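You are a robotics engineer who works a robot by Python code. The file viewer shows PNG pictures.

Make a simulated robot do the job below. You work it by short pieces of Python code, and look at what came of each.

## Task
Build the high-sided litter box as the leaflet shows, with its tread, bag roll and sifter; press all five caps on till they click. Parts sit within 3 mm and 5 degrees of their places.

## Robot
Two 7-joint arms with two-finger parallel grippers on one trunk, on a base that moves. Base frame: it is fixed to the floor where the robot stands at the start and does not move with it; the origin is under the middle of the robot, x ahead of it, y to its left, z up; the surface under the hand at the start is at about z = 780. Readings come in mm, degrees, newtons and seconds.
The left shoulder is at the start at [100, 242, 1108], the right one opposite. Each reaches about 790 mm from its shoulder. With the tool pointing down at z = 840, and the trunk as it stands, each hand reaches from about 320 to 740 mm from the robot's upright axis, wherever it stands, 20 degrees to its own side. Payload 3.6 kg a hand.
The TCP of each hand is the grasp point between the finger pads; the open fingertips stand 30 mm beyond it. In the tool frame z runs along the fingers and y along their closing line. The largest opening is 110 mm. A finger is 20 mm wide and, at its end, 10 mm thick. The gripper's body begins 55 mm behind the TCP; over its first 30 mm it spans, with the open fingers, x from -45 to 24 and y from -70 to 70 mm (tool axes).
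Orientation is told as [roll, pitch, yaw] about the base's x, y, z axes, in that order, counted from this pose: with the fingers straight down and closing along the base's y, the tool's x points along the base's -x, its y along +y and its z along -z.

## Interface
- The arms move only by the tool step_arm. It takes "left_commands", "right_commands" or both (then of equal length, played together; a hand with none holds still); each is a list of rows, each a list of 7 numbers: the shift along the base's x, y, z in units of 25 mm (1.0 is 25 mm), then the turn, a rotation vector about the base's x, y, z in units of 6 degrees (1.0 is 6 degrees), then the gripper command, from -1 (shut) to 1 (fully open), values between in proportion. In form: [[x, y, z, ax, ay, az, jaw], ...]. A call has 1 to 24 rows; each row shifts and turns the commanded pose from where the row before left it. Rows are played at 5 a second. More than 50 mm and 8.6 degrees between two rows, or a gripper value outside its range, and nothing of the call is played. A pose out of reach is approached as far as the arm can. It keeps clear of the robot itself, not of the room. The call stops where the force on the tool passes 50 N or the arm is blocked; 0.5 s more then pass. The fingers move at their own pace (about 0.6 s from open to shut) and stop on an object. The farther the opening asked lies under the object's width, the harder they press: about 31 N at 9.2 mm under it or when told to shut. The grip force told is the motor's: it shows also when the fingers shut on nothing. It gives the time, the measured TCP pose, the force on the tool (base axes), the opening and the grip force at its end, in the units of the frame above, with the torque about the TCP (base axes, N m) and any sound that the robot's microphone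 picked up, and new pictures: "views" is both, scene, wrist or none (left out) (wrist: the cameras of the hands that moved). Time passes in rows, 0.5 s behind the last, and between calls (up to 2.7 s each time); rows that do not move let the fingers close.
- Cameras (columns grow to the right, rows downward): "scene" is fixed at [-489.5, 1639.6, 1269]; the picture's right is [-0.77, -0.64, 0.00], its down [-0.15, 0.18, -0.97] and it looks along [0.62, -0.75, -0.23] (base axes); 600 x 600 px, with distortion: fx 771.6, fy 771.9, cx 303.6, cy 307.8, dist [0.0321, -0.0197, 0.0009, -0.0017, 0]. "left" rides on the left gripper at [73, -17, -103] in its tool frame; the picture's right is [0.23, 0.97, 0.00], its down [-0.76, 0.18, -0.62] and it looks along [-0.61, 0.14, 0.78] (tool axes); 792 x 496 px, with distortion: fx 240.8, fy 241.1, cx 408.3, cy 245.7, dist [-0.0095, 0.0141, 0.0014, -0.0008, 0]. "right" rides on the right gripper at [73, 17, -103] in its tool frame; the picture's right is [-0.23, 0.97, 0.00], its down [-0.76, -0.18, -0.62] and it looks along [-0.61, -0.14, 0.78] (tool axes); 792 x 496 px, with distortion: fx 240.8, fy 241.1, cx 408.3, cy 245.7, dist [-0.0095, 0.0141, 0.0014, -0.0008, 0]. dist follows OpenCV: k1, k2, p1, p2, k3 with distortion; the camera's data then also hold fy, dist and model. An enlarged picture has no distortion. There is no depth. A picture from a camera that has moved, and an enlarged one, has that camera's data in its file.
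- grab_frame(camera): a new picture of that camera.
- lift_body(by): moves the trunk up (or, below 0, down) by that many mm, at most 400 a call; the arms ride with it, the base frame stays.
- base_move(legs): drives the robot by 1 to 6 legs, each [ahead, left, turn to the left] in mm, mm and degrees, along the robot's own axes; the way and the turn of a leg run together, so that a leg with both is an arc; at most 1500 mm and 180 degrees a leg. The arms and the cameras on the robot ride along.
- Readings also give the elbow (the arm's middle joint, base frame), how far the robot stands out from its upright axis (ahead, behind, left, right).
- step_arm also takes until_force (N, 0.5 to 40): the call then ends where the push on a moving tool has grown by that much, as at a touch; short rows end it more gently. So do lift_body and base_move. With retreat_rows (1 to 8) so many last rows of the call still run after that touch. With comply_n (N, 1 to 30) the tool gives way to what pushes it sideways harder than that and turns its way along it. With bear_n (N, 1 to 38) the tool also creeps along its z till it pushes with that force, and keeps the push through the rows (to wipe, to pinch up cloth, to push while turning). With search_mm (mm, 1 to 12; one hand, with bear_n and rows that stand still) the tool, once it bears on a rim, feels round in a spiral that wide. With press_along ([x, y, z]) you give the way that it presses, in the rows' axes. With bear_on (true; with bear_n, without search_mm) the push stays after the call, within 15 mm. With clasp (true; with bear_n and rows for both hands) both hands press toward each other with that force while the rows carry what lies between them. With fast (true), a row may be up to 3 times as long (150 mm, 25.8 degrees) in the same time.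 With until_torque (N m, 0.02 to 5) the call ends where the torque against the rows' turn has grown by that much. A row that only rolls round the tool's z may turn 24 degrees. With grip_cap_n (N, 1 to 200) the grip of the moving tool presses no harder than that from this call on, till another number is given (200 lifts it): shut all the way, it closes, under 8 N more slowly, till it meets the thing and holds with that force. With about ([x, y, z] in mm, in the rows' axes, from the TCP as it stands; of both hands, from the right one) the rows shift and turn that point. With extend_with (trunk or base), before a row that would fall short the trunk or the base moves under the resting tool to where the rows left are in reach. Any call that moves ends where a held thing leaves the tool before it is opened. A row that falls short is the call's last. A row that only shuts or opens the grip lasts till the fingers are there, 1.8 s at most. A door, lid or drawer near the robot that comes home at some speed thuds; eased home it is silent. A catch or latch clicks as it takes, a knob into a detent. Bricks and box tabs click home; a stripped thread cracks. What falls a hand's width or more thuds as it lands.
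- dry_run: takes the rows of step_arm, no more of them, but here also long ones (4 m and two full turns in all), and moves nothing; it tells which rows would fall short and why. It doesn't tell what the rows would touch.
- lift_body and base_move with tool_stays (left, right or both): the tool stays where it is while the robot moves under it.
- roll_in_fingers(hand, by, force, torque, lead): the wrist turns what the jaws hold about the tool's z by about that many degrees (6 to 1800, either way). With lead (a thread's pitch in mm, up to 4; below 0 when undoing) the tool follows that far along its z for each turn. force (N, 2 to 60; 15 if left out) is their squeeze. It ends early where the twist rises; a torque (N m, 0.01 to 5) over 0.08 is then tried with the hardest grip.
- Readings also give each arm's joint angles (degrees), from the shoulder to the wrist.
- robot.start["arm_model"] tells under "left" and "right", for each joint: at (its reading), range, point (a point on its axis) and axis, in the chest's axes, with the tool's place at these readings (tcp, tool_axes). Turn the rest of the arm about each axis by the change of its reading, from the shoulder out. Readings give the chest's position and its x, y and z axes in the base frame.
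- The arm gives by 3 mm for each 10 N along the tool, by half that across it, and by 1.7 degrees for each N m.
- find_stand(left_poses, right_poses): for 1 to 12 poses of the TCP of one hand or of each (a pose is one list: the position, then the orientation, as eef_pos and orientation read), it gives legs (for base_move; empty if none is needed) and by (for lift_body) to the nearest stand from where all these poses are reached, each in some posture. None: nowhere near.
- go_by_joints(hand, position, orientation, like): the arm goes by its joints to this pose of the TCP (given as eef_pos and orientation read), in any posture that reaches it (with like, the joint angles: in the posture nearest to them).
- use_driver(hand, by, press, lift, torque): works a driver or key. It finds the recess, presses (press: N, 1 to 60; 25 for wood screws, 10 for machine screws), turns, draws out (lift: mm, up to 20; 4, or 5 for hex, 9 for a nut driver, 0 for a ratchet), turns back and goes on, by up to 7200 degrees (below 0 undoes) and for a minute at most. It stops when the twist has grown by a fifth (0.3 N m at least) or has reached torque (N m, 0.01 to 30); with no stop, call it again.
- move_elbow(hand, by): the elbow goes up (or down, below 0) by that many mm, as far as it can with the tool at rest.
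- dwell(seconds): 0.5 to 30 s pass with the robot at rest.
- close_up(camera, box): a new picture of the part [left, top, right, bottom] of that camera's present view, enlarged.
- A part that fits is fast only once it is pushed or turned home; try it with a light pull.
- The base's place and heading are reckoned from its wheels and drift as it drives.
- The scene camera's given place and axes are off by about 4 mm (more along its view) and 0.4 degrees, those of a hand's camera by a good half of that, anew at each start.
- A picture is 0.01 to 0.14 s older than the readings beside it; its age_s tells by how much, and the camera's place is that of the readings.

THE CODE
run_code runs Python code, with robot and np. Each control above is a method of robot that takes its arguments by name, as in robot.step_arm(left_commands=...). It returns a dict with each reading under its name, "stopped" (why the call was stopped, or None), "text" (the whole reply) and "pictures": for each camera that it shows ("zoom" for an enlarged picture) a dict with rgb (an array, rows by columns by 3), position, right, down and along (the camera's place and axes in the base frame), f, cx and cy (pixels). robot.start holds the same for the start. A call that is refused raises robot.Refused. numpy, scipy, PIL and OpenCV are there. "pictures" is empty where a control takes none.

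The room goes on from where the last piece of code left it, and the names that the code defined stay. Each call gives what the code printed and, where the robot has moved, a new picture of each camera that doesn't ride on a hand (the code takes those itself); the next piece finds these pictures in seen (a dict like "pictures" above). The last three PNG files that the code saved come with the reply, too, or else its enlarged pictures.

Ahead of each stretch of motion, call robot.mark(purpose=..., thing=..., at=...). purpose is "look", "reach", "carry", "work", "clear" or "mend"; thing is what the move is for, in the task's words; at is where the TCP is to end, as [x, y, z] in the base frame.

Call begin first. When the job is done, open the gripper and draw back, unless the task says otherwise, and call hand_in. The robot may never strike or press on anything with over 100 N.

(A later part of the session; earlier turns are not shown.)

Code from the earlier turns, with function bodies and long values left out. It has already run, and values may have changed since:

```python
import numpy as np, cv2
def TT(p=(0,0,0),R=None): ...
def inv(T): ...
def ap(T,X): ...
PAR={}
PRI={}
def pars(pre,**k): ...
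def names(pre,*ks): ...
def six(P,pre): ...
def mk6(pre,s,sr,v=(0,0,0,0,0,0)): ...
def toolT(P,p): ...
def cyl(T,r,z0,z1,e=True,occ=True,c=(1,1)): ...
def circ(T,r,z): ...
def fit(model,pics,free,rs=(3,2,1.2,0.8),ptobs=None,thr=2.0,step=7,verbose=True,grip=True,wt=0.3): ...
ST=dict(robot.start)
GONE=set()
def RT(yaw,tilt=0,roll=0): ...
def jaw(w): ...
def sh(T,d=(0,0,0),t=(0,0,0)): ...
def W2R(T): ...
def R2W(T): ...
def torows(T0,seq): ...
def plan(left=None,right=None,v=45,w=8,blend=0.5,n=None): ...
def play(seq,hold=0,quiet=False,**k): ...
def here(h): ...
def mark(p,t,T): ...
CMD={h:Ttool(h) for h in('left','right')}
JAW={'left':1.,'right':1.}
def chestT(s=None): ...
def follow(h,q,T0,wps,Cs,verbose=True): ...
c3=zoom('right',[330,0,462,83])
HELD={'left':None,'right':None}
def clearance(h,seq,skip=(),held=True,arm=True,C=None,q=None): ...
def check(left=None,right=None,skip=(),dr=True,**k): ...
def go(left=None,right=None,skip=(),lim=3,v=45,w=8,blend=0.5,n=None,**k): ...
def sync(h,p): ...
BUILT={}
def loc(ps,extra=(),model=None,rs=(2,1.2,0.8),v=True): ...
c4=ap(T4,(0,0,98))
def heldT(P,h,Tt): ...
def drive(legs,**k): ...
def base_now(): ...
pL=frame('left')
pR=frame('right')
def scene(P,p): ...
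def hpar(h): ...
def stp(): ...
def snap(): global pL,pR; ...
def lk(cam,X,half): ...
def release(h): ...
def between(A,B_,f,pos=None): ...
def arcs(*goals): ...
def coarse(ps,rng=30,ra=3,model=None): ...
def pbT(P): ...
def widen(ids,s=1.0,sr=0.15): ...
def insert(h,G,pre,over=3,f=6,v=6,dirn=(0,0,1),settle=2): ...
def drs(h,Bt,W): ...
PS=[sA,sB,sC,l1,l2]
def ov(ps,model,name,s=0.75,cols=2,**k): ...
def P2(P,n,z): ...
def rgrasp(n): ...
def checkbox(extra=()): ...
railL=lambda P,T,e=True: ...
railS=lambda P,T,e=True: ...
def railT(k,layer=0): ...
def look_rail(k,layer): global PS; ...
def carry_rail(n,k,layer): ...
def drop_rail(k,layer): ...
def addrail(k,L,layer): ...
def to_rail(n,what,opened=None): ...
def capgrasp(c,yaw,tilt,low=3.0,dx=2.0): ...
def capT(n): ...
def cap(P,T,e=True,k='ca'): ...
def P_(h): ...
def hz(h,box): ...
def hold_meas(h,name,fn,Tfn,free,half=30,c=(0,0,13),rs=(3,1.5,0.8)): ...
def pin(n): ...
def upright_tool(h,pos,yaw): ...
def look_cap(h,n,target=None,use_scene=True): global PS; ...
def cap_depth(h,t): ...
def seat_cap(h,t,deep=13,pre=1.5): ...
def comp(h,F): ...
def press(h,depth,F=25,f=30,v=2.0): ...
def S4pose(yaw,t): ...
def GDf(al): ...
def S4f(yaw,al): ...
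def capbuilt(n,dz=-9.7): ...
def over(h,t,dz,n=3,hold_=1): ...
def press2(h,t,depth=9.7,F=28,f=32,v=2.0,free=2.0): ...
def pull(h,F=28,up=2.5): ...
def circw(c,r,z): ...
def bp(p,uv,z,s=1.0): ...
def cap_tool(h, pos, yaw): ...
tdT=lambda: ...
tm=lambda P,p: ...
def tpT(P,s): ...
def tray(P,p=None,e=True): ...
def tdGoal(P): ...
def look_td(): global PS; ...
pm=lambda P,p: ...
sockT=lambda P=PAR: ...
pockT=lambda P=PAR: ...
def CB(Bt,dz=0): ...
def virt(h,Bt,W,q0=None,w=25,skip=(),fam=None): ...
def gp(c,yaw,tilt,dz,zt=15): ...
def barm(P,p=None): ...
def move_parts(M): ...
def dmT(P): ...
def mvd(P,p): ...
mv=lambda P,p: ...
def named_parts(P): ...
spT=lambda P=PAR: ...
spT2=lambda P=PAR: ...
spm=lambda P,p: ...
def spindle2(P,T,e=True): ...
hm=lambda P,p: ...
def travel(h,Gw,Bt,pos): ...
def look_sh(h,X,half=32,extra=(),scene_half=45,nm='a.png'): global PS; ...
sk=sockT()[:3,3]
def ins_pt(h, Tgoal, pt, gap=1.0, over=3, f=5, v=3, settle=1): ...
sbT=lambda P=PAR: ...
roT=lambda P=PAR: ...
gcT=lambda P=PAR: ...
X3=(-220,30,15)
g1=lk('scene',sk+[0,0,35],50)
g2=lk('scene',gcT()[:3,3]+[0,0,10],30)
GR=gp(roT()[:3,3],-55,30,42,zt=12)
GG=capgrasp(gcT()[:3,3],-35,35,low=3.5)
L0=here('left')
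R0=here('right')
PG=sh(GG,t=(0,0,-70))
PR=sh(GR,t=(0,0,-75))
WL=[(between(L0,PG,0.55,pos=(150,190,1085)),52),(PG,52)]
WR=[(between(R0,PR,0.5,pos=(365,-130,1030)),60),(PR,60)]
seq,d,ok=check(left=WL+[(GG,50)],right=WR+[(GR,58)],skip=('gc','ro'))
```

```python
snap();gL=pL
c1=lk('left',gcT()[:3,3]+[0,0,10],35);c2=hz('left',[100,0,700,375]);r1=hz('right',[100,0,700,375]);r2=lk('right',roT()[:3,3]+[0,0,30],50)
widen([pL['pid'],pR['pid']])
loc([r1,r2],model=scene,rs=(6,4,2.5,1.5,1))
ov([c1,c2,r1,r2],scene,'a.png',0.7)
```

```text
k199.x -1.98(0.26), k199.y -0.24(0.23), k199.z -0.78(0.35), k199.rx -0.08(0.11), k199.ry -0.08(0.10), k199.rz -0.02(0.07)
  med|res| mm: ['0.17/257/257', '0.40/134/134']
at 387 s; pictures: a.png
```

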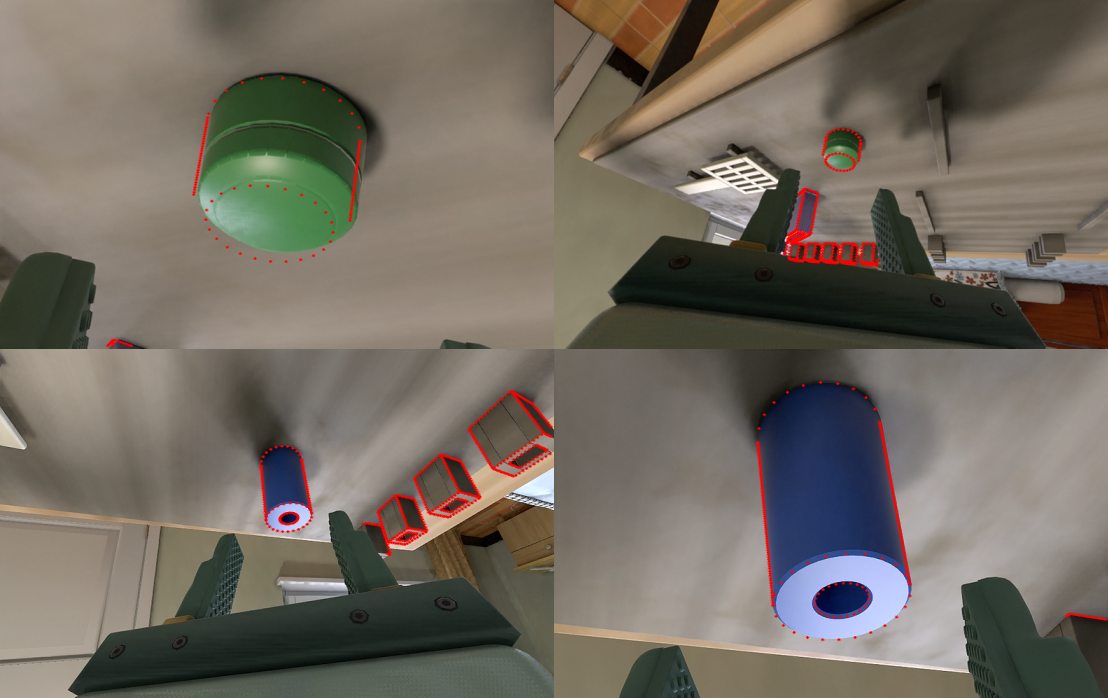

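```python
pars('gc',r=(15.8,1),h1=(15.5,1.0),g=(9,3));PAR['gc.h']=22
PRI['gc.x']=(PAR['gc.x'],3);PRI['gc.y']=(PAR['gc.y'],3)
def gcap(P,T,e=True): return [cyl(T,P['gc.r'],0,P['gc.h1'],e,c=(1,0)),cyl(T,P['gc.r']-3,P['gc.h1'],21,False)]+([circ(T,P['gc.r']+0.05,P['gc.g'])] if e else [])
GONE.add('gc');gm=lambda P,p:scene(P,p)+gcap(P,gcT(P))
g2=lk('scene',gcT()[:3,3]+[0,0,10],30)
fit(gm,[c1,c2,g2],['gc.x','gc.y']+names(pL['pid']),rs=(2.5,1.5))
fit(gm,[c1,c2,g2],['gc.x','gc.y','gc.r','gc.g']+names(pL['pid']),rs=(1.2,0.8,0.6),step=5);sync('left',pL)
def roll(P,T,e=True): return [cyl(T,P['ro.r'],0,P['ro.h']-0.8,e,c=(1,0))]+([circ(T,P['ro.hr']+0.4,P['ro.h']),circ(T,P['ro.r']-0.9,P['ro.h'])] if e else [])
for k in('ro.r','ro.h','ro.hr'):PRI[k]=(PAR[k],0.8)
fit(scene,[r1,r2],names(pR['pid'])+['ro.x','ro.y','ro.r','ro.h','ro.hr'],rs=(1.2,0.8,0.6),step=5);sync('right',pR)
ov([c1,g2,r2],gm,'a.png',0.7)
```

```text
gc.x 228.98(0.32), gc.y -1.50(0.52), k198.x -0.50(0.48), k198.y -0.63(0.40), k198.z 0.24(0.74), k198.rx 0.01(0.12), k198.ry 0.01(0.09), k198.rz -0.01(0.10)
  med|res| mm: ['0.32/64/64', '0.35/198/215', '0.25/725/740']
  gc.x 229.08(0.33), gc.y -1.59(0.49), gc.r 15.99(0.12), gc.g 10.37(0.31), k198.x -0.49(0.45), k198.y -0.76(0.38), k198.z 0.08(0.76), k198.rx 0.01(0.11), k198.ry 0.01(0.09), k198.rz -0.02(0.09)
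  med|res| mm: ['0.09/80/80', '0.37/269/290', '0.23/883/1031']
  k199.x -1.97(0.39), k199.y 0.25(0.39), k199.z -0.55(0.39), k199.rx -0.02(0.11), k199.ry -0.08(0.10), k199.rz 0.04(0.11), ro.x 443.54(0.39), ro.y -238.52(0.54), ro.r 18.98(0.10), ro.h 59.40(0.36), ro.hr 7.79(0.17)
  med|res| mm: ['0.10/427/428', '0.04/192/192']
at 387 s; pictures: a.png
```

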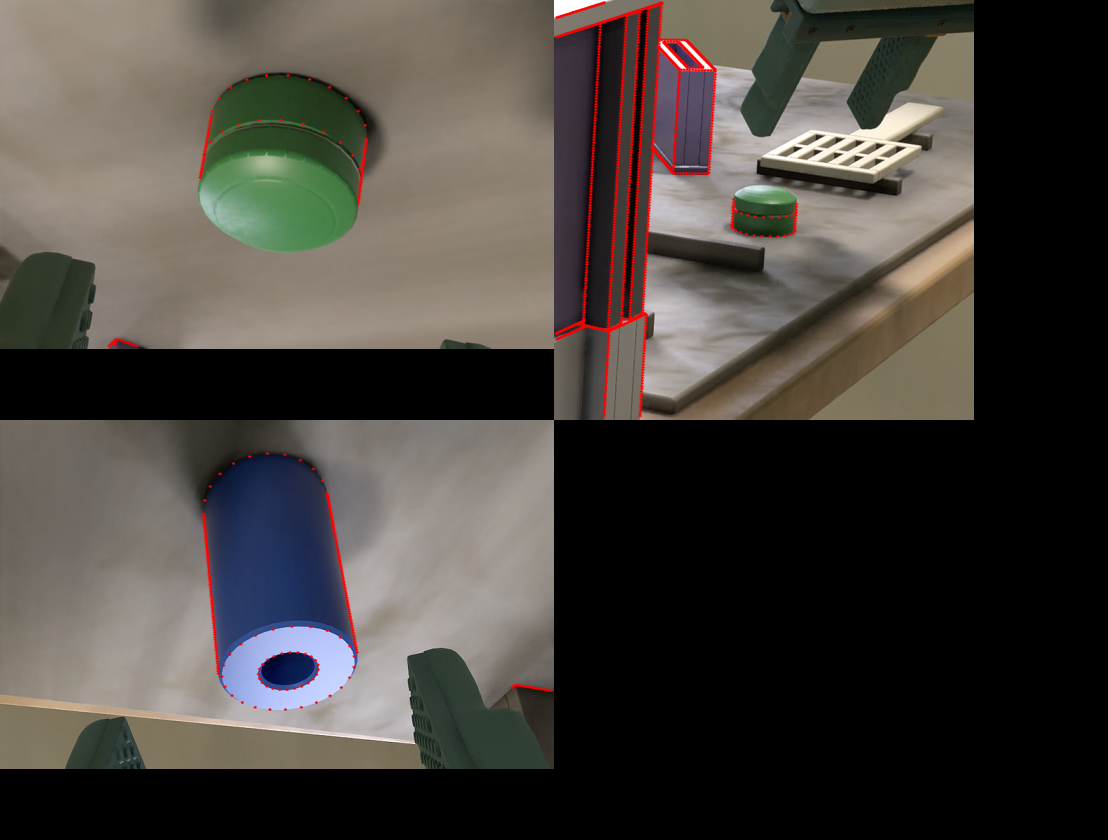

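```python
GR=gp(roT()[:3,3],-55,30,42,zt=12);GG=capgrasp(gcT()[:3,3],-35,35,low=3.5,dx=0.5)
r=go(left=[(sh(GG,t=(0,0,-22)),50),(GG,48)],right=[(sh(GR,t=(0,0,-22)),58),(GR,56)],skip=('gc','ro'),lim=2,v=20)
```

```text
clear left (6 rows): finger-board 4@5, finger-table 11@5, finger-si 51@5 | q [50, 2, -88, 78, 42, -60, 52] margin 25
 clear right (6 rows): finger-board 21@5, body-ho 27@5, finger-table 29@5 | q [80, 35, -119, 59, -135, 70, -84] margin 24
t 388.4 stop None
 L pos [203.2, 17.0, 819.9] ori [0.6, -35.2, -31.4] F [-0.4, -0.7, -0.8] M [0.01, 0.0, -0.01] open 47.9 grip 0.1 elbow [-47, 307, 1050]
 R pos [437.4, -201.3, 838.4] ori [0.4, -30.1, -51.4] F [-0.5, 0.0, 0.2] M [0.02, -0.01, -0.03] open 56.2 grip 0.1 elbow [191, -273, 1175]
  left joints allow a turn about the tool's z of: [290.0, -120.0] | right joints allow a turn about the tool's z of: [270.0, -90.0]
at 388 s; pictures: scene
```

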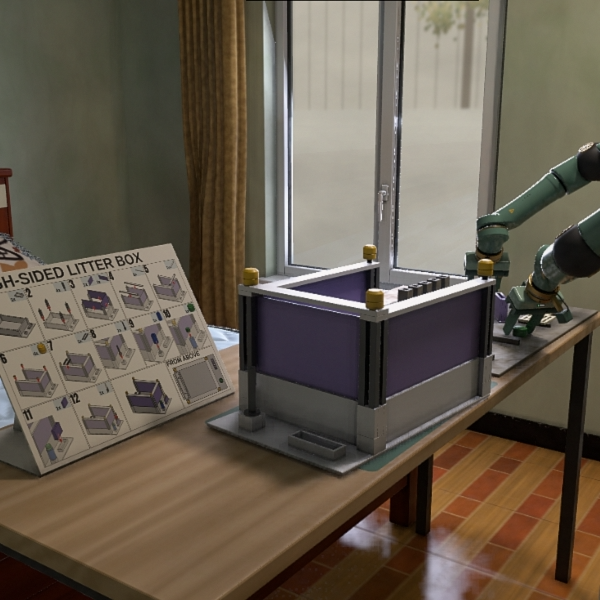

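```python
def look2():
    global c3,c4,r3,r4,g3
    snap();widen([pL['pid'],pR['pid']]);PAR[pR['pid']+'.x']=-2
    c3=lk('left',gcT()[:3,3]+[0,0,10],35);c4=hz('left',[100,0,700,375]);r3=hz('right',[100,0,700,375]);r4=lk('right',roT()[:3,3]+[0,0,30],50);g3=lk('scene',gcT()[:3,3]+[0,0,10],30)
    fit(gm,[c3,c4],names(pL['pid']),rs=(4,2.5,1.5,0.8));fit(gm,[r3,r4],names(pR['pid']),rs=(4,2.5,1.5,0.8))
    ov([c3,r4,g3],gm,'a.png',0.7)
look2();sync('left',pL);sync('right',pR)
print(ap(inv(GG),here('left')[:3,3]),here('left')[:3,3]-GG[:3,3]);print(ap(inv(GR),here('right')[:3,3]),here('right')[:3,3]-GR[:3,3])
```

```text
k200.x -0.35(0.33), k200.y -0.87(0.16), k200.z 0.10(0.63), k200.rx 0.06(0.13), k200.ry -0.04(0.10), k200.rz 0.06(0.11)
  med|res| mm: ['0.16/81/81', '0.17/58/69']
  k201.x -2.47(0.17), k201.y -0.63(0.09), k201.z 1.27(0.22), k201.rx 0.01(0.08), k201.ry -0.09(0.09), k201.rz 0.10(0.06)
  med|res| mm: ['0.08/292/297', '0.09/182/182']
[0.62 0.01 0.85] [-0.01  0.02 -1.05]
[0.44 2.46 1.32] [ 2.18  1.18 -1.37]
at 388 s; pictures: a.png
```

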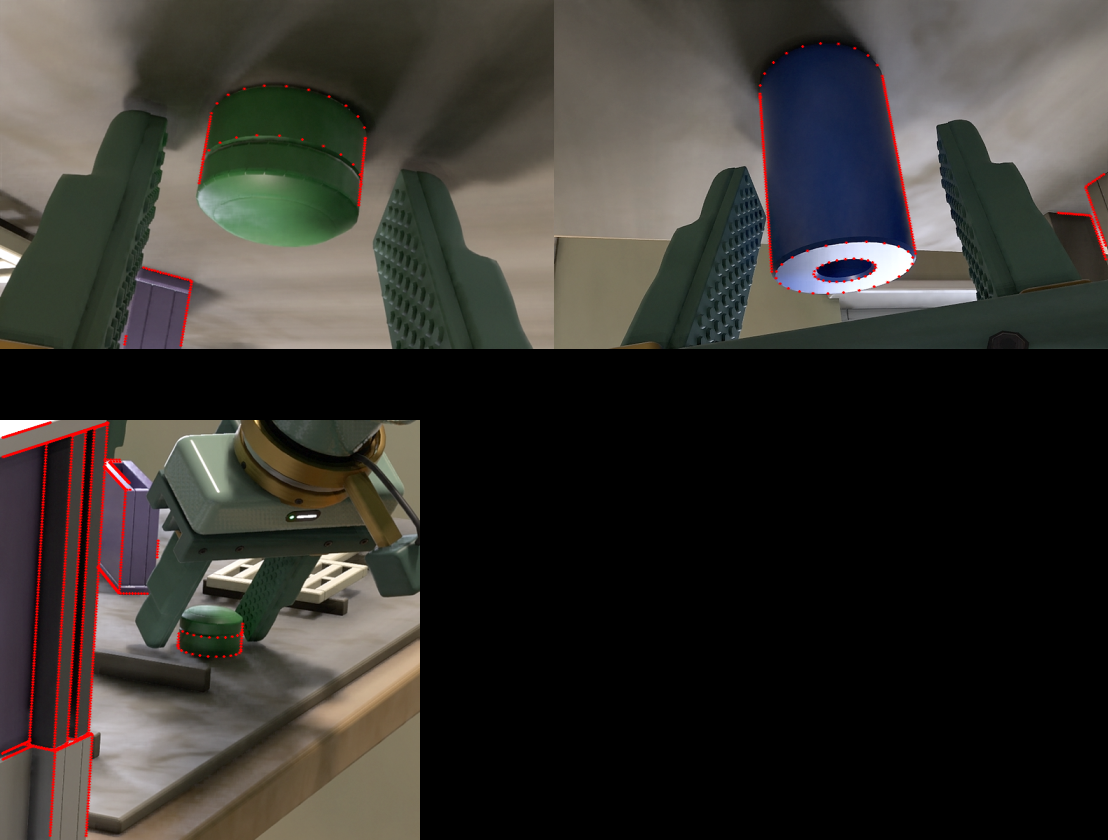

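```python
TL=here('left');TR_=sh(here('right'),t=(0,-2.3,0))
r=play({'left':[(W2R(TL),jaw(44))]+[(W2R(TL),-1.)]*3,'right':[(W2R(TR_),jaw(52))]+[(W2R(TR_),-1.)]*3});JAW['left']=JAW['right']=-1.
look2()
for k in('gc','ro'): PRI[k+'.x']=(PAR[k+'.x'],1.2);PRI[k+'.y']=(PAR[k+'.y'],1.2)
fit(gm,[c3,c4,g3],names(pL['pid'])+['gc.x','gc.y'],rs=(1.2,0.8,0.5),step=5);fit(gm,[r3,r4],names(pR['pid'])+['ro.x','ro.y'],rs=(1.2,0.8,0.5),step=5)
XL=inv(toolT(PAR,pL))@gcT();XR=inv(toolT(PAR,pR))@roT();print(XL[:3,3],XR[:3,3],ap(XR,(0,0,42)))
ov([c3,r4],gm,'a.png',0.7)
sync('left',pL);sync('right',pR)
HELD['left']=('gc',gcap,XL);HELD['right']=('ro',roll,XR);GONE.add('ro');mk6('hleft',0.6,0.8);mk6('hright',0.6,0.8)
```

```text
t 389.5 stop None
 L pos [204.0, 19.4, 819.9] ori [0.5, -35.1, -31.4] F [-0.1, 0.7, 0.1] M [-0.04, 0.03, 0.0] open 31.0 grip 30.7 elbow [-47, 307, 1050]
 R pos [435.2, -202.6, 838.4] ori [0.3, -30.0, -51.3] F [-0.4, -0.7, 2.2] M [-0.01, 0.02, 0.01] open 36.5 grip 31.5 elbow [188, -272, 1174]
  left joints allow a turn about the tool's z of: [290.0, -120.0] | right joints allow a turn about the tool's z of: [270.0, -90.0]
  k202.x -0.25(0.42), k202.y -0.99(0.28), k202.z 0.21(0.83), k202.rx -0.03(0.14), k202.ry -0.05(0.12), k202.rz -0.05(0.13)
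  med|res| mm: ['0.16/49/51', '0.51/35/48']
  k203.x -2.42(0.18), k203.y -0.45(0.12), k203.z 1.87(0.23), k203.rx -0.05(0.08), k203.ry -0.14(0.08), k203.rz 0.10(0.06)
  med|res| mm: ['0.09/285/298', '0.09/170/182']
  k202.x -0.31(0.55), k202.y -0.77(0.32), k202.z -0.12(0.85), k202.rx 0.00(0.14), k202.ry -0.03(0.11), k202.rz -0.00(0.14), gc.x 229.87(0.42), gc.y -1.07(0.53)
  med|res| mm: ['0.05/46/51', '0.40/40/55', '0.22/812/908']
  k203.x -2.50(0.25), k203.y -0.49(0.31), k203.z 1.92(0.21), k203.rx -0.07(0.09), k203.ry -0.14(0.08), k203.rz 0.08(0.09), ro.x 443.56(0.32), ro.y -238.61(0.43)
  med|res| mm: ['0.09/380/397', '0.08/217/234']
[10.39  0.25 33.2 ] [20.2  -0.53 47.62] [-0.88 -0.25 11.3 ]
at 390 s; pictures: scene, a.png
```

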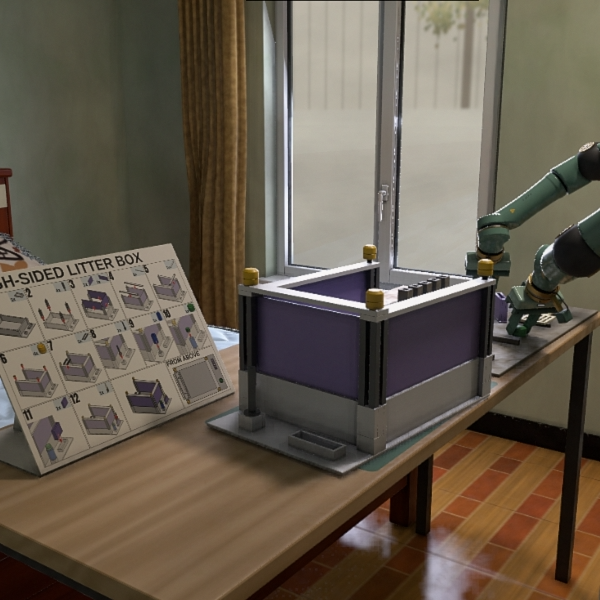

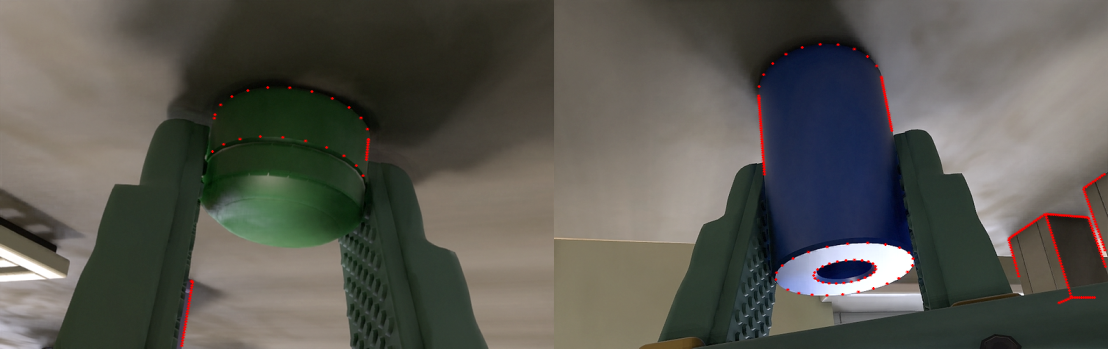

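```python
T2=(-215,905,8)
rodtop=lambda P=PAR:ap(sbT(P),(0,0,P['sp.top']-833))
Gr=upright_tool('right',ap(sbT(),(0,0,PAR['sp.ct'])),-70);Gg=upright_tool('left',rodtop()+[0,0,-11],-65)
virt('right',T2,[sh(Gr,[-40,40,280]),sh(Gr,[0,5,110]),Gr],w=37,skip=('SP',))
virt('left',T2,[sh(Gg,[-100,250,220]),sh(Gg,[-20,50,60]),Gg],w=31,skip=('SP',))
print(drs('left',T2,[sh(Gg,[-100,250,220]),sh(Gg,[-20,50,60]),Gg,sh(Gg,[15,-15,-10])]),drs('right',T2,[sh(Gr,[0,5,110]),Gr,sh(Gr,[20,20,0])]))
PRt=travel('right',Gr,T2,(480,-180,1140));PLt=travel('left',Gg,T2,(450,230,1120))
L0=here('left');R0=here('right')
WL=[sh(L0,[0,0,50]),between(L0,PLt,0.5,pos=(195,130,1050)),between(L0,PLt,0.8,pos=(180,250,1115)),PLt];WR=[sh(R0,[0,0,90]),between(R0,PRt,0.6,pos=(370,-130,1060)),PRt]
follow('left',np.array(ST['left_joint angles']),L0,WL,R2W(chestT()))
seq,d,ok=check(left=WL,right=WR);print(d,ok,PLt[:3,3],PRt[:3,3],min(np.linalg.norm(a[0][:3,3]-b[0][:3,3]) for a,b in zip(seq['left'],seq['right'])))
```

```text
clear right (8 rows): body-Rend 14@6, body-Wend 23@7, finger-tray 24@7, finger-Rend 27@3, finger-Wend 27@7, finger-S2 36@7 | q [86, 11, -123, 71, -135, 94, -60] margin 24
      elbow [ 177.  681. 1197.] wrist [ 283.  892. 1030.] err 0.0
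 clear left (10 rows): body-Rend 21@9, body-Wend 27@9, finger-Wend 28@9, finger-S2 39@9, finger-tray 41@9, body-S2 60@9 | q [65, -8, -81, 53, 82, -57, -1] margin 15
      elbow [  74. 1116. 1111.] wrist [ 267.  905. 1065.] err 0.0
every row is in reach every row is in reach
  wp 0 [ 51   4 -84  87  46 -70  54] minmargin 26 err 0.0 elbow [ -12  317 1047] low 1047
  wp 1 [ 68  28 -71 118  83 -86  45] minmargin 26 err 0.0 elbow [ -19  454 1139] low 1052
  wp 2 [ 75  49 -64 119 109 -84  21] minmargin 24 err 0.0 elbow [ -88  531 1195] low 1149
  wp 3 [ 70  64 -57 114 125 -86  -4] minmargin 25 err 0.0 elbow [-166  564 1210] low 1198
 clear left (13 rows): held-board 12@0, finger-board 15@0, held-table 19@0, finger-table 22@0, finger-si 59@0 | q [74, 65, -62, 114, 126, -83, -5] margin 24
 clear right (13 rows): held-board 10@0, held-table 17@0, finger-board 30@0, body-ho 35@0, finger-table 37@0 | q [122, 22, -117, 98, -124, 119, -73] margin 25
10.000407938998592 True [ 153.12  360.11 1120.  ] [ 295.09  -25.69 1140.  ] 324.37438078169754
at 390 s; pictures: scene
```

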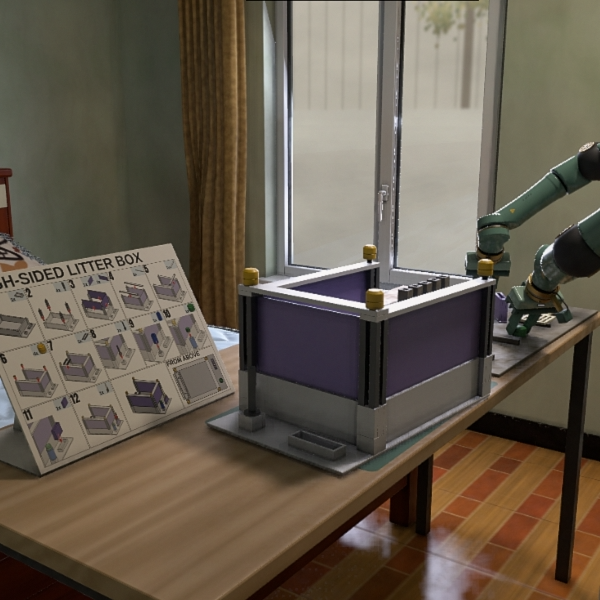

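```python
Gr=upright_tool('right',ap(sbT(),(0,0,PAR['sp.ct'])),-82);PRt=travel('right',Gr,T2,(480,-180,1140));WR=[sh(R0,[0,0,90]),between(R0,PRt,0.6,pos=(370,-130,1060)),PRt]
mark('carry','bag roll and green cap',Gr)
r=go(left=WL,right=WR)
r=drive(arcs(T2))
snap();coarse([pL,pR],45,3.6);fit(scene,[pR,pL],stp(),rs=(3,2))
ov([pL,pR],scene,'a.png',0.7);print(base_now()[:3,3],np.degrees(np.arctan2(base_now()[1,0],base_now()[0,0])))
```

```text
clear left (13 rows): held-board 12@0, finger-board 15@0, held-table 19@0, finger-table 22@0, finger-si 59@0 | q [74, 65, -62, 114, 126, -83, -5] margin 24
 clear right (13 rows): held-board 10@0, held-table 17@0, finger-board 30@0, body-ho 35@0, finger-table 37@0 | q [121, 20, -117, 93, -122, 123, -68] margin 25
t 392.6 stop None
 L pos [112.3, 370.8, 1120.4] ori [0.2, -35.4, -53.1] F [0.3, 0.1, -0.2] M [0.01, 0.0, 0.0] open 31.0 grip 31.1 elbow [-224, 553, 1230]
 R pos [276.0, -4.6, 1140.3] ori [0.2, -30.1, -70.4] F [0.1, 0.0, -0.3] M [-0.03, -0.05, 0.01] open 36.5 grip 31.6 elbow [193, -194, 1367]
  left joints allow a turn about the tool's z of: [210.0, -190.0] | right joints allow a turn about the tool's z of: [260.0, -110.0]
t 397.7 stop None
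 L pos [104.0, 1187.6, 1120.5] ori [0.2, -35.4, -60.8] F [-0.4, -1.0, -0.2] M [0.0, -0.01, 0.02] open 31.0 grip 31.2 elbow [-204, 1419, 1230]
 R pos [216.9, 795.1, 1140.1] ori [0.3, -30.1, -78.0] F [0.4, 0.2, 0.0] M [0.0, -0.01, -0.04] open 36.5 grip 30.7 elbow [110, 616, 1364]
 base [-290.5, 869.4, 12.3] stands out [535.0, 305.0, 588.0, 400.0]
 coarse [20.66 -6.   15.    0.  ] median 7.74
 coarse [21.33 -7.   15.   -0.2 ] median 18.52
  st11.x 69.90(0.30), st11.y 32.80(0.51), st11.a -4.09(0.06)
  med|res| mm: ['0.46/738/761', '1.51/474/499']
[-220.6  902.2    0. ] 8.213553791586442
at 398 s; pictures: scene, a.png
```

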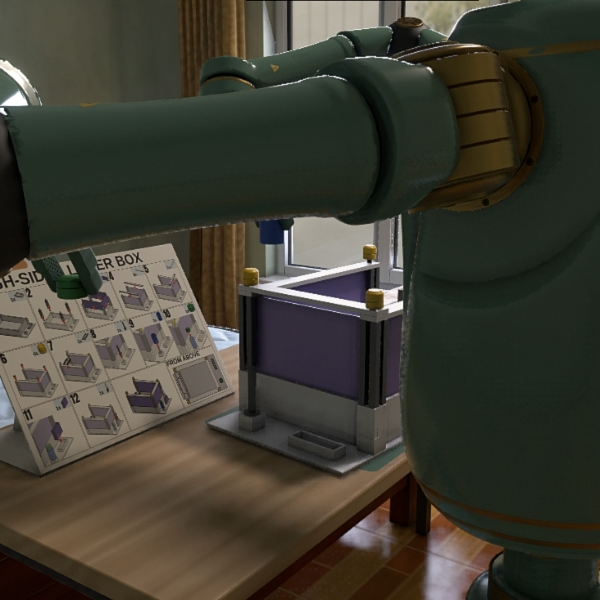

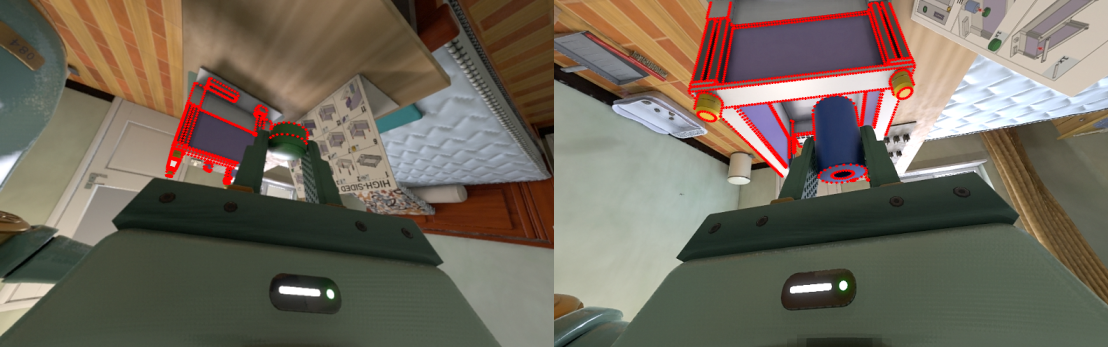

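```python
t=rodtop();Ar=upright_tool('right',t+[0,0,12],-82)
W=[sh(Ar,[-5,28,135]),sh(Ar,[0,12,55]),sh(Ar,[0,0,8]),Ar]
mark('carry','bag roll',Gr)
r=go(right=W)
```

```text
clear right (7 rows): held-SP 12@6, held-Rend 29@5, body-Rend 29@6, finger-S2 30@6, finger-Wend 31@6, finger-Rend 32@4 | q [96, 12, -120, 74, -130, 107, -60] margin 27
t 399.5 stop None
 R pos [254.7, 807.3, 952.3] ori [0.3, -30.2, -78.0] F [-0.2, 0.6, -0.1] M [0.01, -0.02, -0.02] open 36.5 grip 30.6 elbow [128, 663, 1234]
  right joints allow a turn about the tool's z of: [250.0, -120.0]
at 400 s; pictures: scene
```

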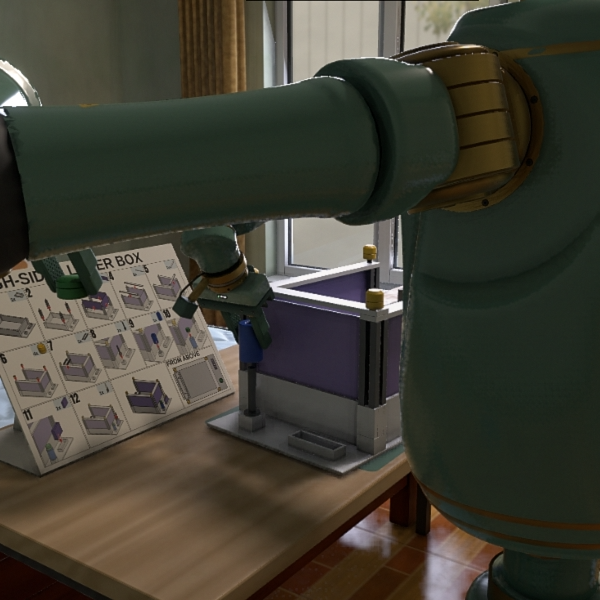

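```python
def look_rod(h,other=None,free_sb=True):
    global PS
    t=rodtop();snap();p=P_(h);widen([p['pid']])
    a1=lk(h,t+[0,0,5],45);a2=hz(h,[0,0,420,263]);a3=hz(h,[372,0,792,263]);a4=lk('scene',t+[0,0,0],60);PS=[a1,a2,a3,a4]
    fit(scene,PS,names(p['pid']),rs=(4,2.5,1.5),step=9,verbose=False)
    fit(scene,PS,names(p['pid'])+hpar(h)+(['sb.x','sb.y','sb.rx','sb.ry'] if free_sb else []),rs=(1.0,0.6),step=7,thr=1.5);sync(h,p)
    T=heldT(PAR,h,here(h));print(' off',T[:3,3]-rodtop(),'axis',T[:3,2]);ov([a1,a4],scene,'a.png',0.7);return T[:3,3]-rodtop()
off=look_rod('right')
```

```text
k208.x 0.51(0.16), k208.y -0.43(0.15), k208.z -0.62(0.19), k208.rx 0.11(0.07), k208.ry -0.28(0.07), k208.rz 0.09(0.03), hright.x 0.16(0.17), hright.y -0.04(0.15), hright.z -0.23(0.20), hright.rx -0.11(0.43), hright.ry 0.04(0.28), hright.rz 0.08(0.69), sb.x -0.55(0.15), sb.y 0.14(0.20), sb.rx 0.25(0.24), sb.ry 0.02(0.18)
  med|res| mm: ['0.15/552/579', '0.22/717/742', '0.16/420/425', '0.13/442/466']
 off [ 0.78  0.15 13.62] axis [0. 0. 1.]
at 400 s; pictures: a.png
```

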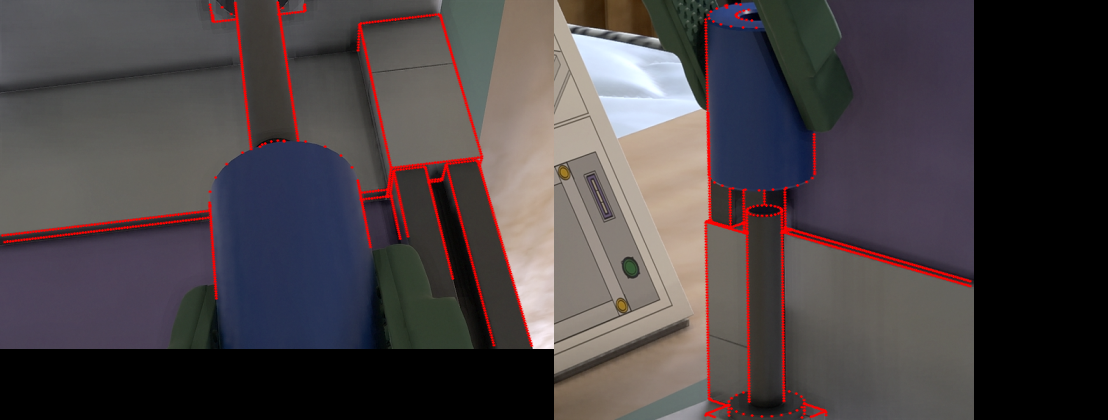

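```python
T=heldT(PAR,'right',here('right'));goal=ap(sbT(),(0,0,PAR['sp.ct']));G=sh(here('right'),[-off[0],-off[1],goal[2]-T[2,3]])
r=insert('right',G,T[2,3]-goal[2]-4,over=3,f=4,v=5,settle=0)
look_sh('right',goal+[0,0,15],half=45,scene_half=60);print(heldT(PAR,'right',here('right'))[:3,3]-goal)
```

```text
(right off its aim by 4.6 mm 0.3 deg; aim reset)
t 403.9 stop stopped in row 19 (right hand): the force on the tool changed by as much as was asked; the commanded pose now lies on the row's line, as far along as the tool got
 R pos [254.8, 806.3, 866.2] ori [0.3, -30.1, -78.0] F [-0.2, -0.2, -0.9] M [-0.01, 0.0, -0.01] open 36.5 grip 30.6 elbow [112, 682, 1178]
  right joints allow a turn about the tool's z of: [240.0, -120.0] | stopped in row 19 (right hand): the force on the tool changed by as much as was asked; the commanded pose now lies on the row's line, as far along as the tool got
 left to go [ 1.1 -0.2  1.5]
  k210.x 0.76(0.12), k210.y 0.29(0.10), k210.z 0.13(0.17), k210.rx 0.14(0.07), k210.ry 0.02(0.11), k210.rz -0.01(0.03), hright.x 0.27(0.20), hright.y 0.02(0.16), hright.z -0.38(0.25), hright.rx -0.13(0.44), hright.ry -0.05(0.35), hright.rz 0.07(0.70)
  med|res| mm: ['0.11/296/296', '0.15/381/432', '0.13/203/206', '0.17/327/382']
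[1.39 0.49 1.07]
at 404 s; pictures: scene, a.png
```

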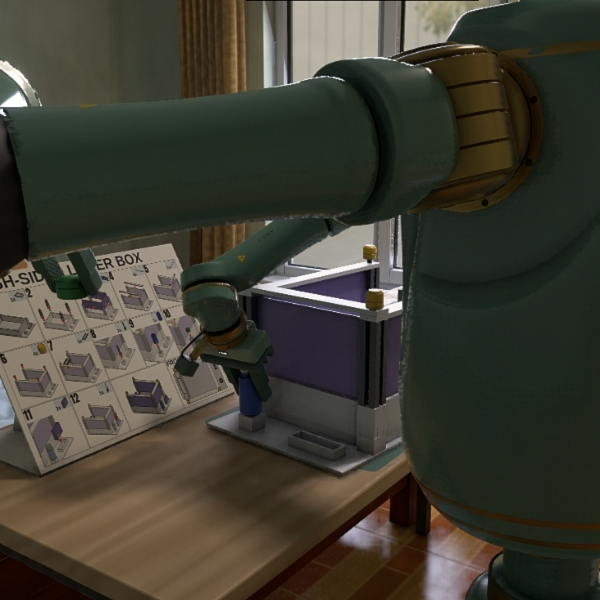

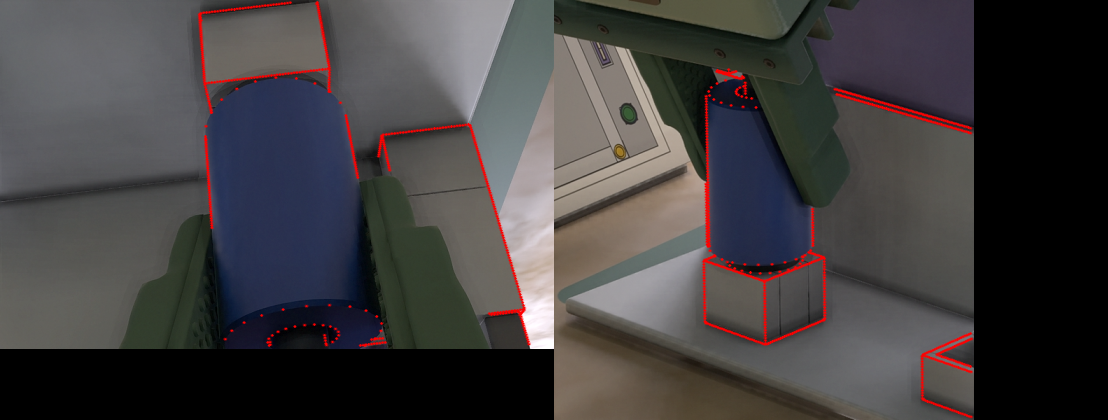

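```python
T0=sh(here('right'),[-1.2,-0.4,-0.8])
mark('clear','bag roll',sh(T0,[0,25,60]))
r=play({'right':[(W2R(T0),-1.)]+[(W2R(T0),jaw(58))]*2});JAW['right']=jaw(58)
release('right');pars('rb',x=(0,1),y=(0,1),z=(0,0.3),rx=(0,0.3),ry=(0,0.3),rz=(0,0.01))
rbT=lambda P=PAR:sockT(P)@TT((0,0,P['sp.ct']))@six(P,'rb')
BUILT['RO']=lambda P:roll(P,rbT(P))
PRp=base_now()@TT((470,-330,1150),RT(-95,10))
WR=[(sh(T0,t=(0,0,-55)),58),(sh(T0,[0,45,200]),50),(between(T0,PRp,0.5,pos=(310,770,1150)),45),(PRp,45)]
t=rodtop();Ag=upright_tool('left',t+[0,0,12],-65);L0=here('left')
WL=[between(L0,Ag,0.6,pos=(255,960,1010)),sh(Ag,[-10,22,22]),sh(Ag,[0,0,5]),Ag]
sR=plan(None,WR)['right'];sL=plan(WL,None)['left'];print(len(sR),len(sL))
dl=len(sR)-5;sL=[(CMD['left'].copy(),JAW['left'])]*dl+sL;sR=sR+[sR[-1]]*(len(sL)-len(sR))
seq={'left':sL,'right':sR}
clearance('left',sL);clearance('right',sR)
print([int(np.linalg.norm(a[0][:3,3]-b[0][:3,3])) for a,b in zip(sL,sR)])
ii=np.unique(np.round(np.linspace(0,len(sL)-1,min(len(sL),24))).astype(int))
print(robot.dry_run(**{h+'_commands':torows(CMD[h],[seq[h][i] for i in ii]) for h in seq})['text'])
```

```text
t 404.8 stop None
 R pos [252.5, 807.6, 866.0] ori [0.3, -30.1, -78.0] F [-0.7, -0.1, -0.7] M [-0.03, 0.01, -0.01] open 58.4 grip 0.1 elbow [110, 680, 1178]
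  right joints allow a turn about the tool's z of: [240.0, -120.0]
12 12
 clear left (19 rows): held-SP 12@18, body-Rend 14@18, finger-SP 17@18, held-RO 27@18, finger-Wend 28@18, finger-RO 30@18 | q [67, -7, -78, 57, 82, -61, 2] margin 16
 clear right (19 rows): finger-RO 10@1, finger-SP 22@1, finger-tray 32@0, finger-S2 35@0, finger-Wend 36@0, body-Wend 43@0 | q [121, 53, -111, 100, -121, 117, -80] margin 29
[460, 429, 406, 388, 376, 383, 407, 415, 415, 419, 416, 399, 368, 340, 314, 291, 274, 270, 272]
every row is in reach
at 405 s; pictures: scene
```

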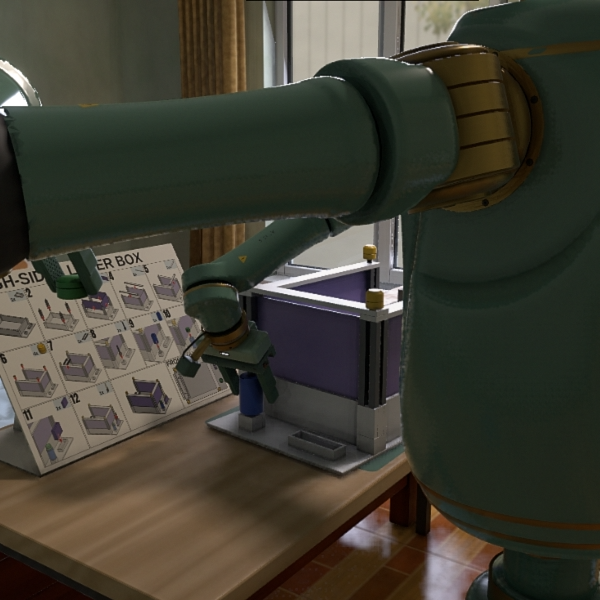

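```python
r=play({'right':sR[:7]}) if False else None
mark('carry','green cap',sh(Ag,[0,0,-23]))
r=play(seq)
```

```text
t 409.1 stop None
 L pos [246.6, 812.2, 931.7] ori [0.6, -35.0, -61.2] F [-0.4, 0.0, 0.6] M [-0.04, 0.02, -0.05] open 31.0 grip 31.2 elbow [-8, 1111, 1123]
 R pos [234.6, 644.5, 1152.9] ori [0.1, -10.0, -82.8] F [0.5, 0.2, 0.6] M [0.03, -0.02, 0.02] open 45.3 grip 0.1 elbow [51, 455, 1339]
  left joints allow a turn about the tool's z of: [170.0, -170.0] | right joints allow a turn about the tool's z of: [280.0, -90.0]
at 409 s; pictures: scene
```

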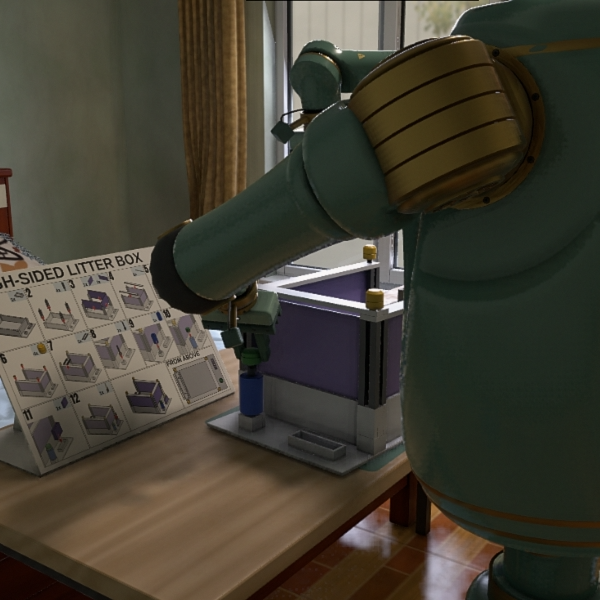

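```python
snap();z1=hz('left',[100,0,700,375]);ov([z1,pR],scene,'b.png',0.7)
widen([pL['pid']]);fit(scene,[z1],names(pL['pid']),rs=(6,4,2.5))
def look_rod(h,extra=()):
    global PS
    t=rodtop();p=P_(h)
    a1=lk(h,t+[0,0,5],40);a2=hz(h,[0,0,420,263]);a3=hz(h,[372,0,792,263]);a4=lk('scene',t+[0,0,0],60);PS=[a1,a2,a3,a4]
    fit(scene,PS,names(p['pid']),rs=(3,2,1.5),step=9,verbose=False)
    fit(scene,PS,names(p['pid'])+hpar(h)+list(extra),rs=(1.0,0.6),step=7,thr=1.5);sync(h,p)
    T=heldT(PAR,h,here(h));print(' off',T[:3,3]-rodtop(),'axis',T[:3,2]);ov([a1,a4],scene,'a.png',0.7);return T[:3,3]-rodtop()
off=look_rod('left',['sb.x','sb.y','sb.rx','sb.ry','rb.x','rb.y','rb.z'])
```

```text
k213.x 0.42(0.27), k213.y -0.54(0.23), k213.z -0.42(0.51), k213.rx 0.03(0.12), k213.ry 0.03(0.13), k213.rz -0.06(0.09)
  med|res| mm: ['0.29/308/320']
  k213.x 0.56(0.25), k213.y -0.70(0.18), k213.z -0.16(0.37), k213.rx 0.05(0.09), k213.ry 0.07(0.11), k213.rz 0.02(0.06), hleft.x 0.04(0.29), hleft.y 0.03(0.30), hleft.z -0.20(0.49), hleft.rx -0.04(0.64), hleft.ry 0.12(0.68), hleft.rz 0.02(0.75), sb.x 0.14(0.56), sb.y -0.03(0.59), sb.rx 0.41(0.46), sb.ry 0.24(0.46), rb.x -0.14(0.24), rb.y 0.27(0.27), rb.z 0.33(0.21)
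  med|res| mm: ['0.10/322/337', '0.20/268/287', '0.18/259/275', '0.15/398/441']
 off [-3.48  2.39  9.48] axis [ 0.   -0.01  1.  ]
at 409 s; pictures: b.png, a.png
```

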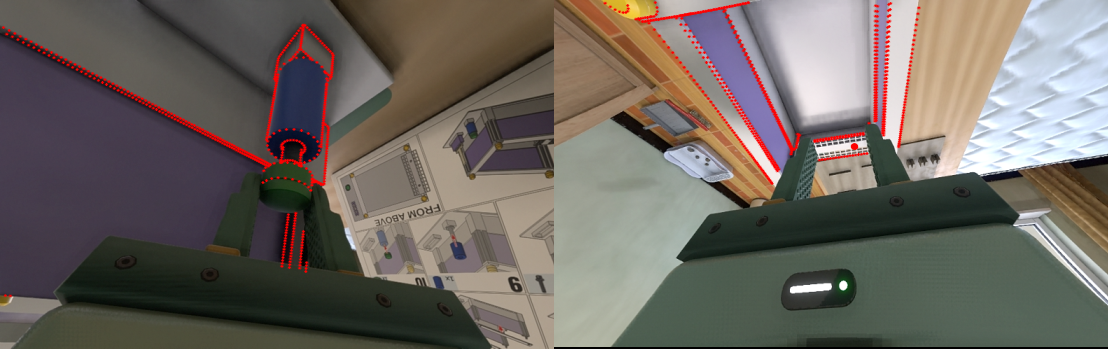

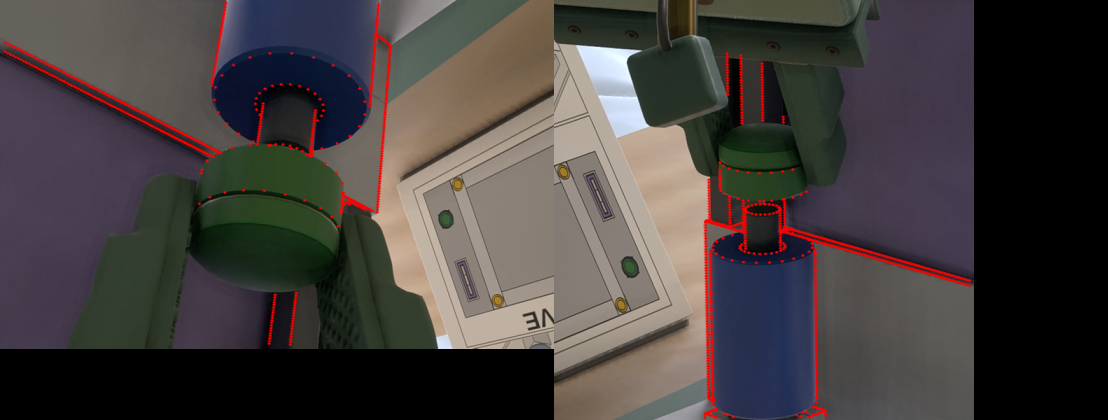

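```python
t=rodtop();r=over('left',t,3.0)
```

```text
t 410.2 stop None
 L pos [253.5, 808.6, 925.1] ori [0.4, -35.1, -61.1] F [0.9, 0.4, 0.5] M [-0.01, 0.0, -0.01] open 31.0 grip 31.4 elbow [-9, 1101, 1124]
  left joints allow a turn about the tool's z of: [170.0, -170.0]
at 410 s; pictures: scene
```

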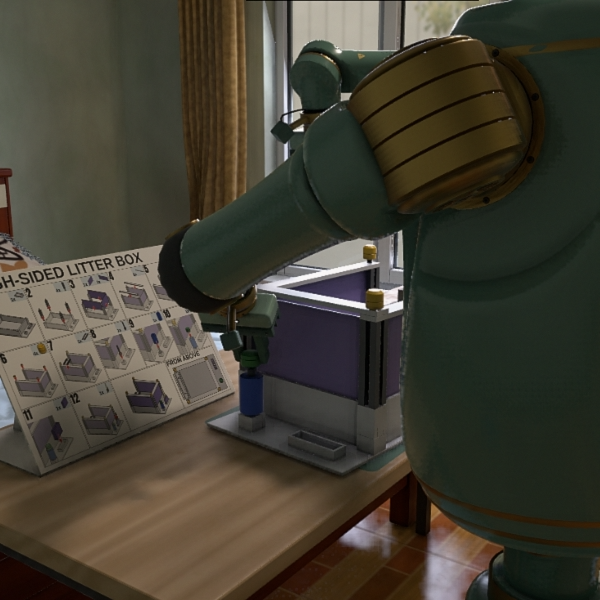

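```python
snap();widen([pL['pid']]);PRI['ro.h']=(60,0.7);off=look_rod('left',['rb.x','rb.y','rb.z','ro.h'])
```

```text
k215.x 1.06(0.23), k215.y -0.33(0.15), k215.z -1.00(0.36), k215.rx 0.00(0.09), k215.ry 0.06(0.11), k215.rz 0.08(0.06), hleft.x 0.04(0.29), hleft.y 0.02(0.31), hleft.z -0.16(0.49), hleft.rx -0.06(0.64), hleft.ry 0.12(0.68), hleft.rz 0.03(0.75), rb.x -0.21(0.23), rb.y 0.42(0.27), rb.z 0.09(0.26), ro.h 59.94(0.29)
  med|res| mm: ['0.11/316/323', '0.17/282/302', '0.17/253/266', '0.14/376/418']
 off [ 1.7  -0.67  4.05] axis [ 0.   -0.01  1.  ]
at 410 s; pictures: a.png
```

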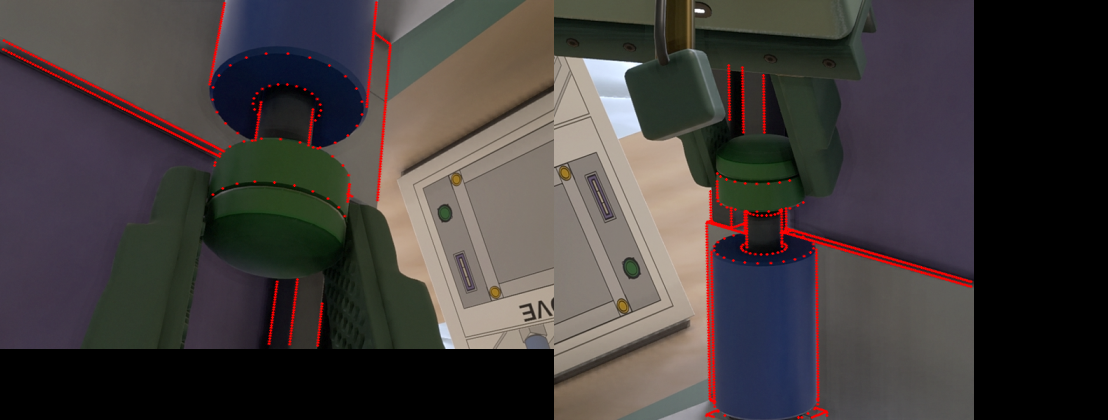

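```python
r=over('left',rodtop(),1.8,n=1,hold_=1)
snap();widen([pL['pid']]);off=look_rod('left')
if np.hypot(*off[:2])<1.2:
    mark('work','green cap',sh(here('left'),[0,0,-13]))
    r=press2('left',rodtop(),depth=11,F=26,f=26)
    cm=CMD['left'].copy();snap();widen([pL['pid']]);off=look_rod('left');print(W2R(here('left'))[:3,3],cm[:3,3]);CMD['left']=cm
```

```text
t 410.7 stop None
 L pos [251.3, 809.5, 922.8] ori [0.6, -35.0, -61.0] F [0.0, 1.0, 0.0] M [0.0, 0.02, 0.0] open 31.0 grip 30.4 elbow [-8, 1103, 1120]
  left joints allow a turn about the tool's z of: [170.0, -170.0]
  k217.x 1.11(0.18), k217.y -0.51(0.12), k217.z -1.09(0.33), k217.rx 0.02(0.09), k217.ry 0.05(0.10), k217.rz 0.03(0.06), hleft.x 0.05(0.29), hleft.y 0.03(0.30), hleft.z -0.05(0.48), hleft.rx -0.03(0.63), hleft.ry 0.16(0.68), hleft.rz 0.01(0.74)
  med|res| mm: ['0.09/309/314', '0.19/281/298', '0.17/251/262', '0.15/370/403']
 off [ 0.54 -0.78  2.63] axis [ 0.   -0.01  1.  ]
t 413.7 stop None
 L pos [250.7, 809.7, 908.2] ori [0.9, -35.6, -61.4] F [0.2, 1.5, 13.3] M [-0.02, 0.0, -0.03] open 31.0 grip 30.6 elbow [-13, 1096, 1118]
  left joints allow a turn about the tool's z of: [170.0, -180.0] | heard: snap
  k218.x 1.98(0.19), k218.y -0.08(0.12), k218.z 0.13(0.34), k218.rx 0.09(0.09), k218.ry 0.07(0.11), k218.rz 0.14(0.06), hleft.x 0.06(0.29), hleft.y -0.02(0.29), hleft.z -0.27(0.48), hleft.rx 0.04(0.62), hleft.ry 0.24(0.66), hleft.rz -0.02(0.74)
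  med|res| mm: ['0.10/271/274', '0.16/237/263', '0.16/200/211', '0.14/267/297']
 off [  0.12  -0.02 -10.68] axis [-0. -0.  1.]
[250.6  811.22 910.15] [251.41 809.54 903.56]
at 414 s; pictures: scene, a.png
```

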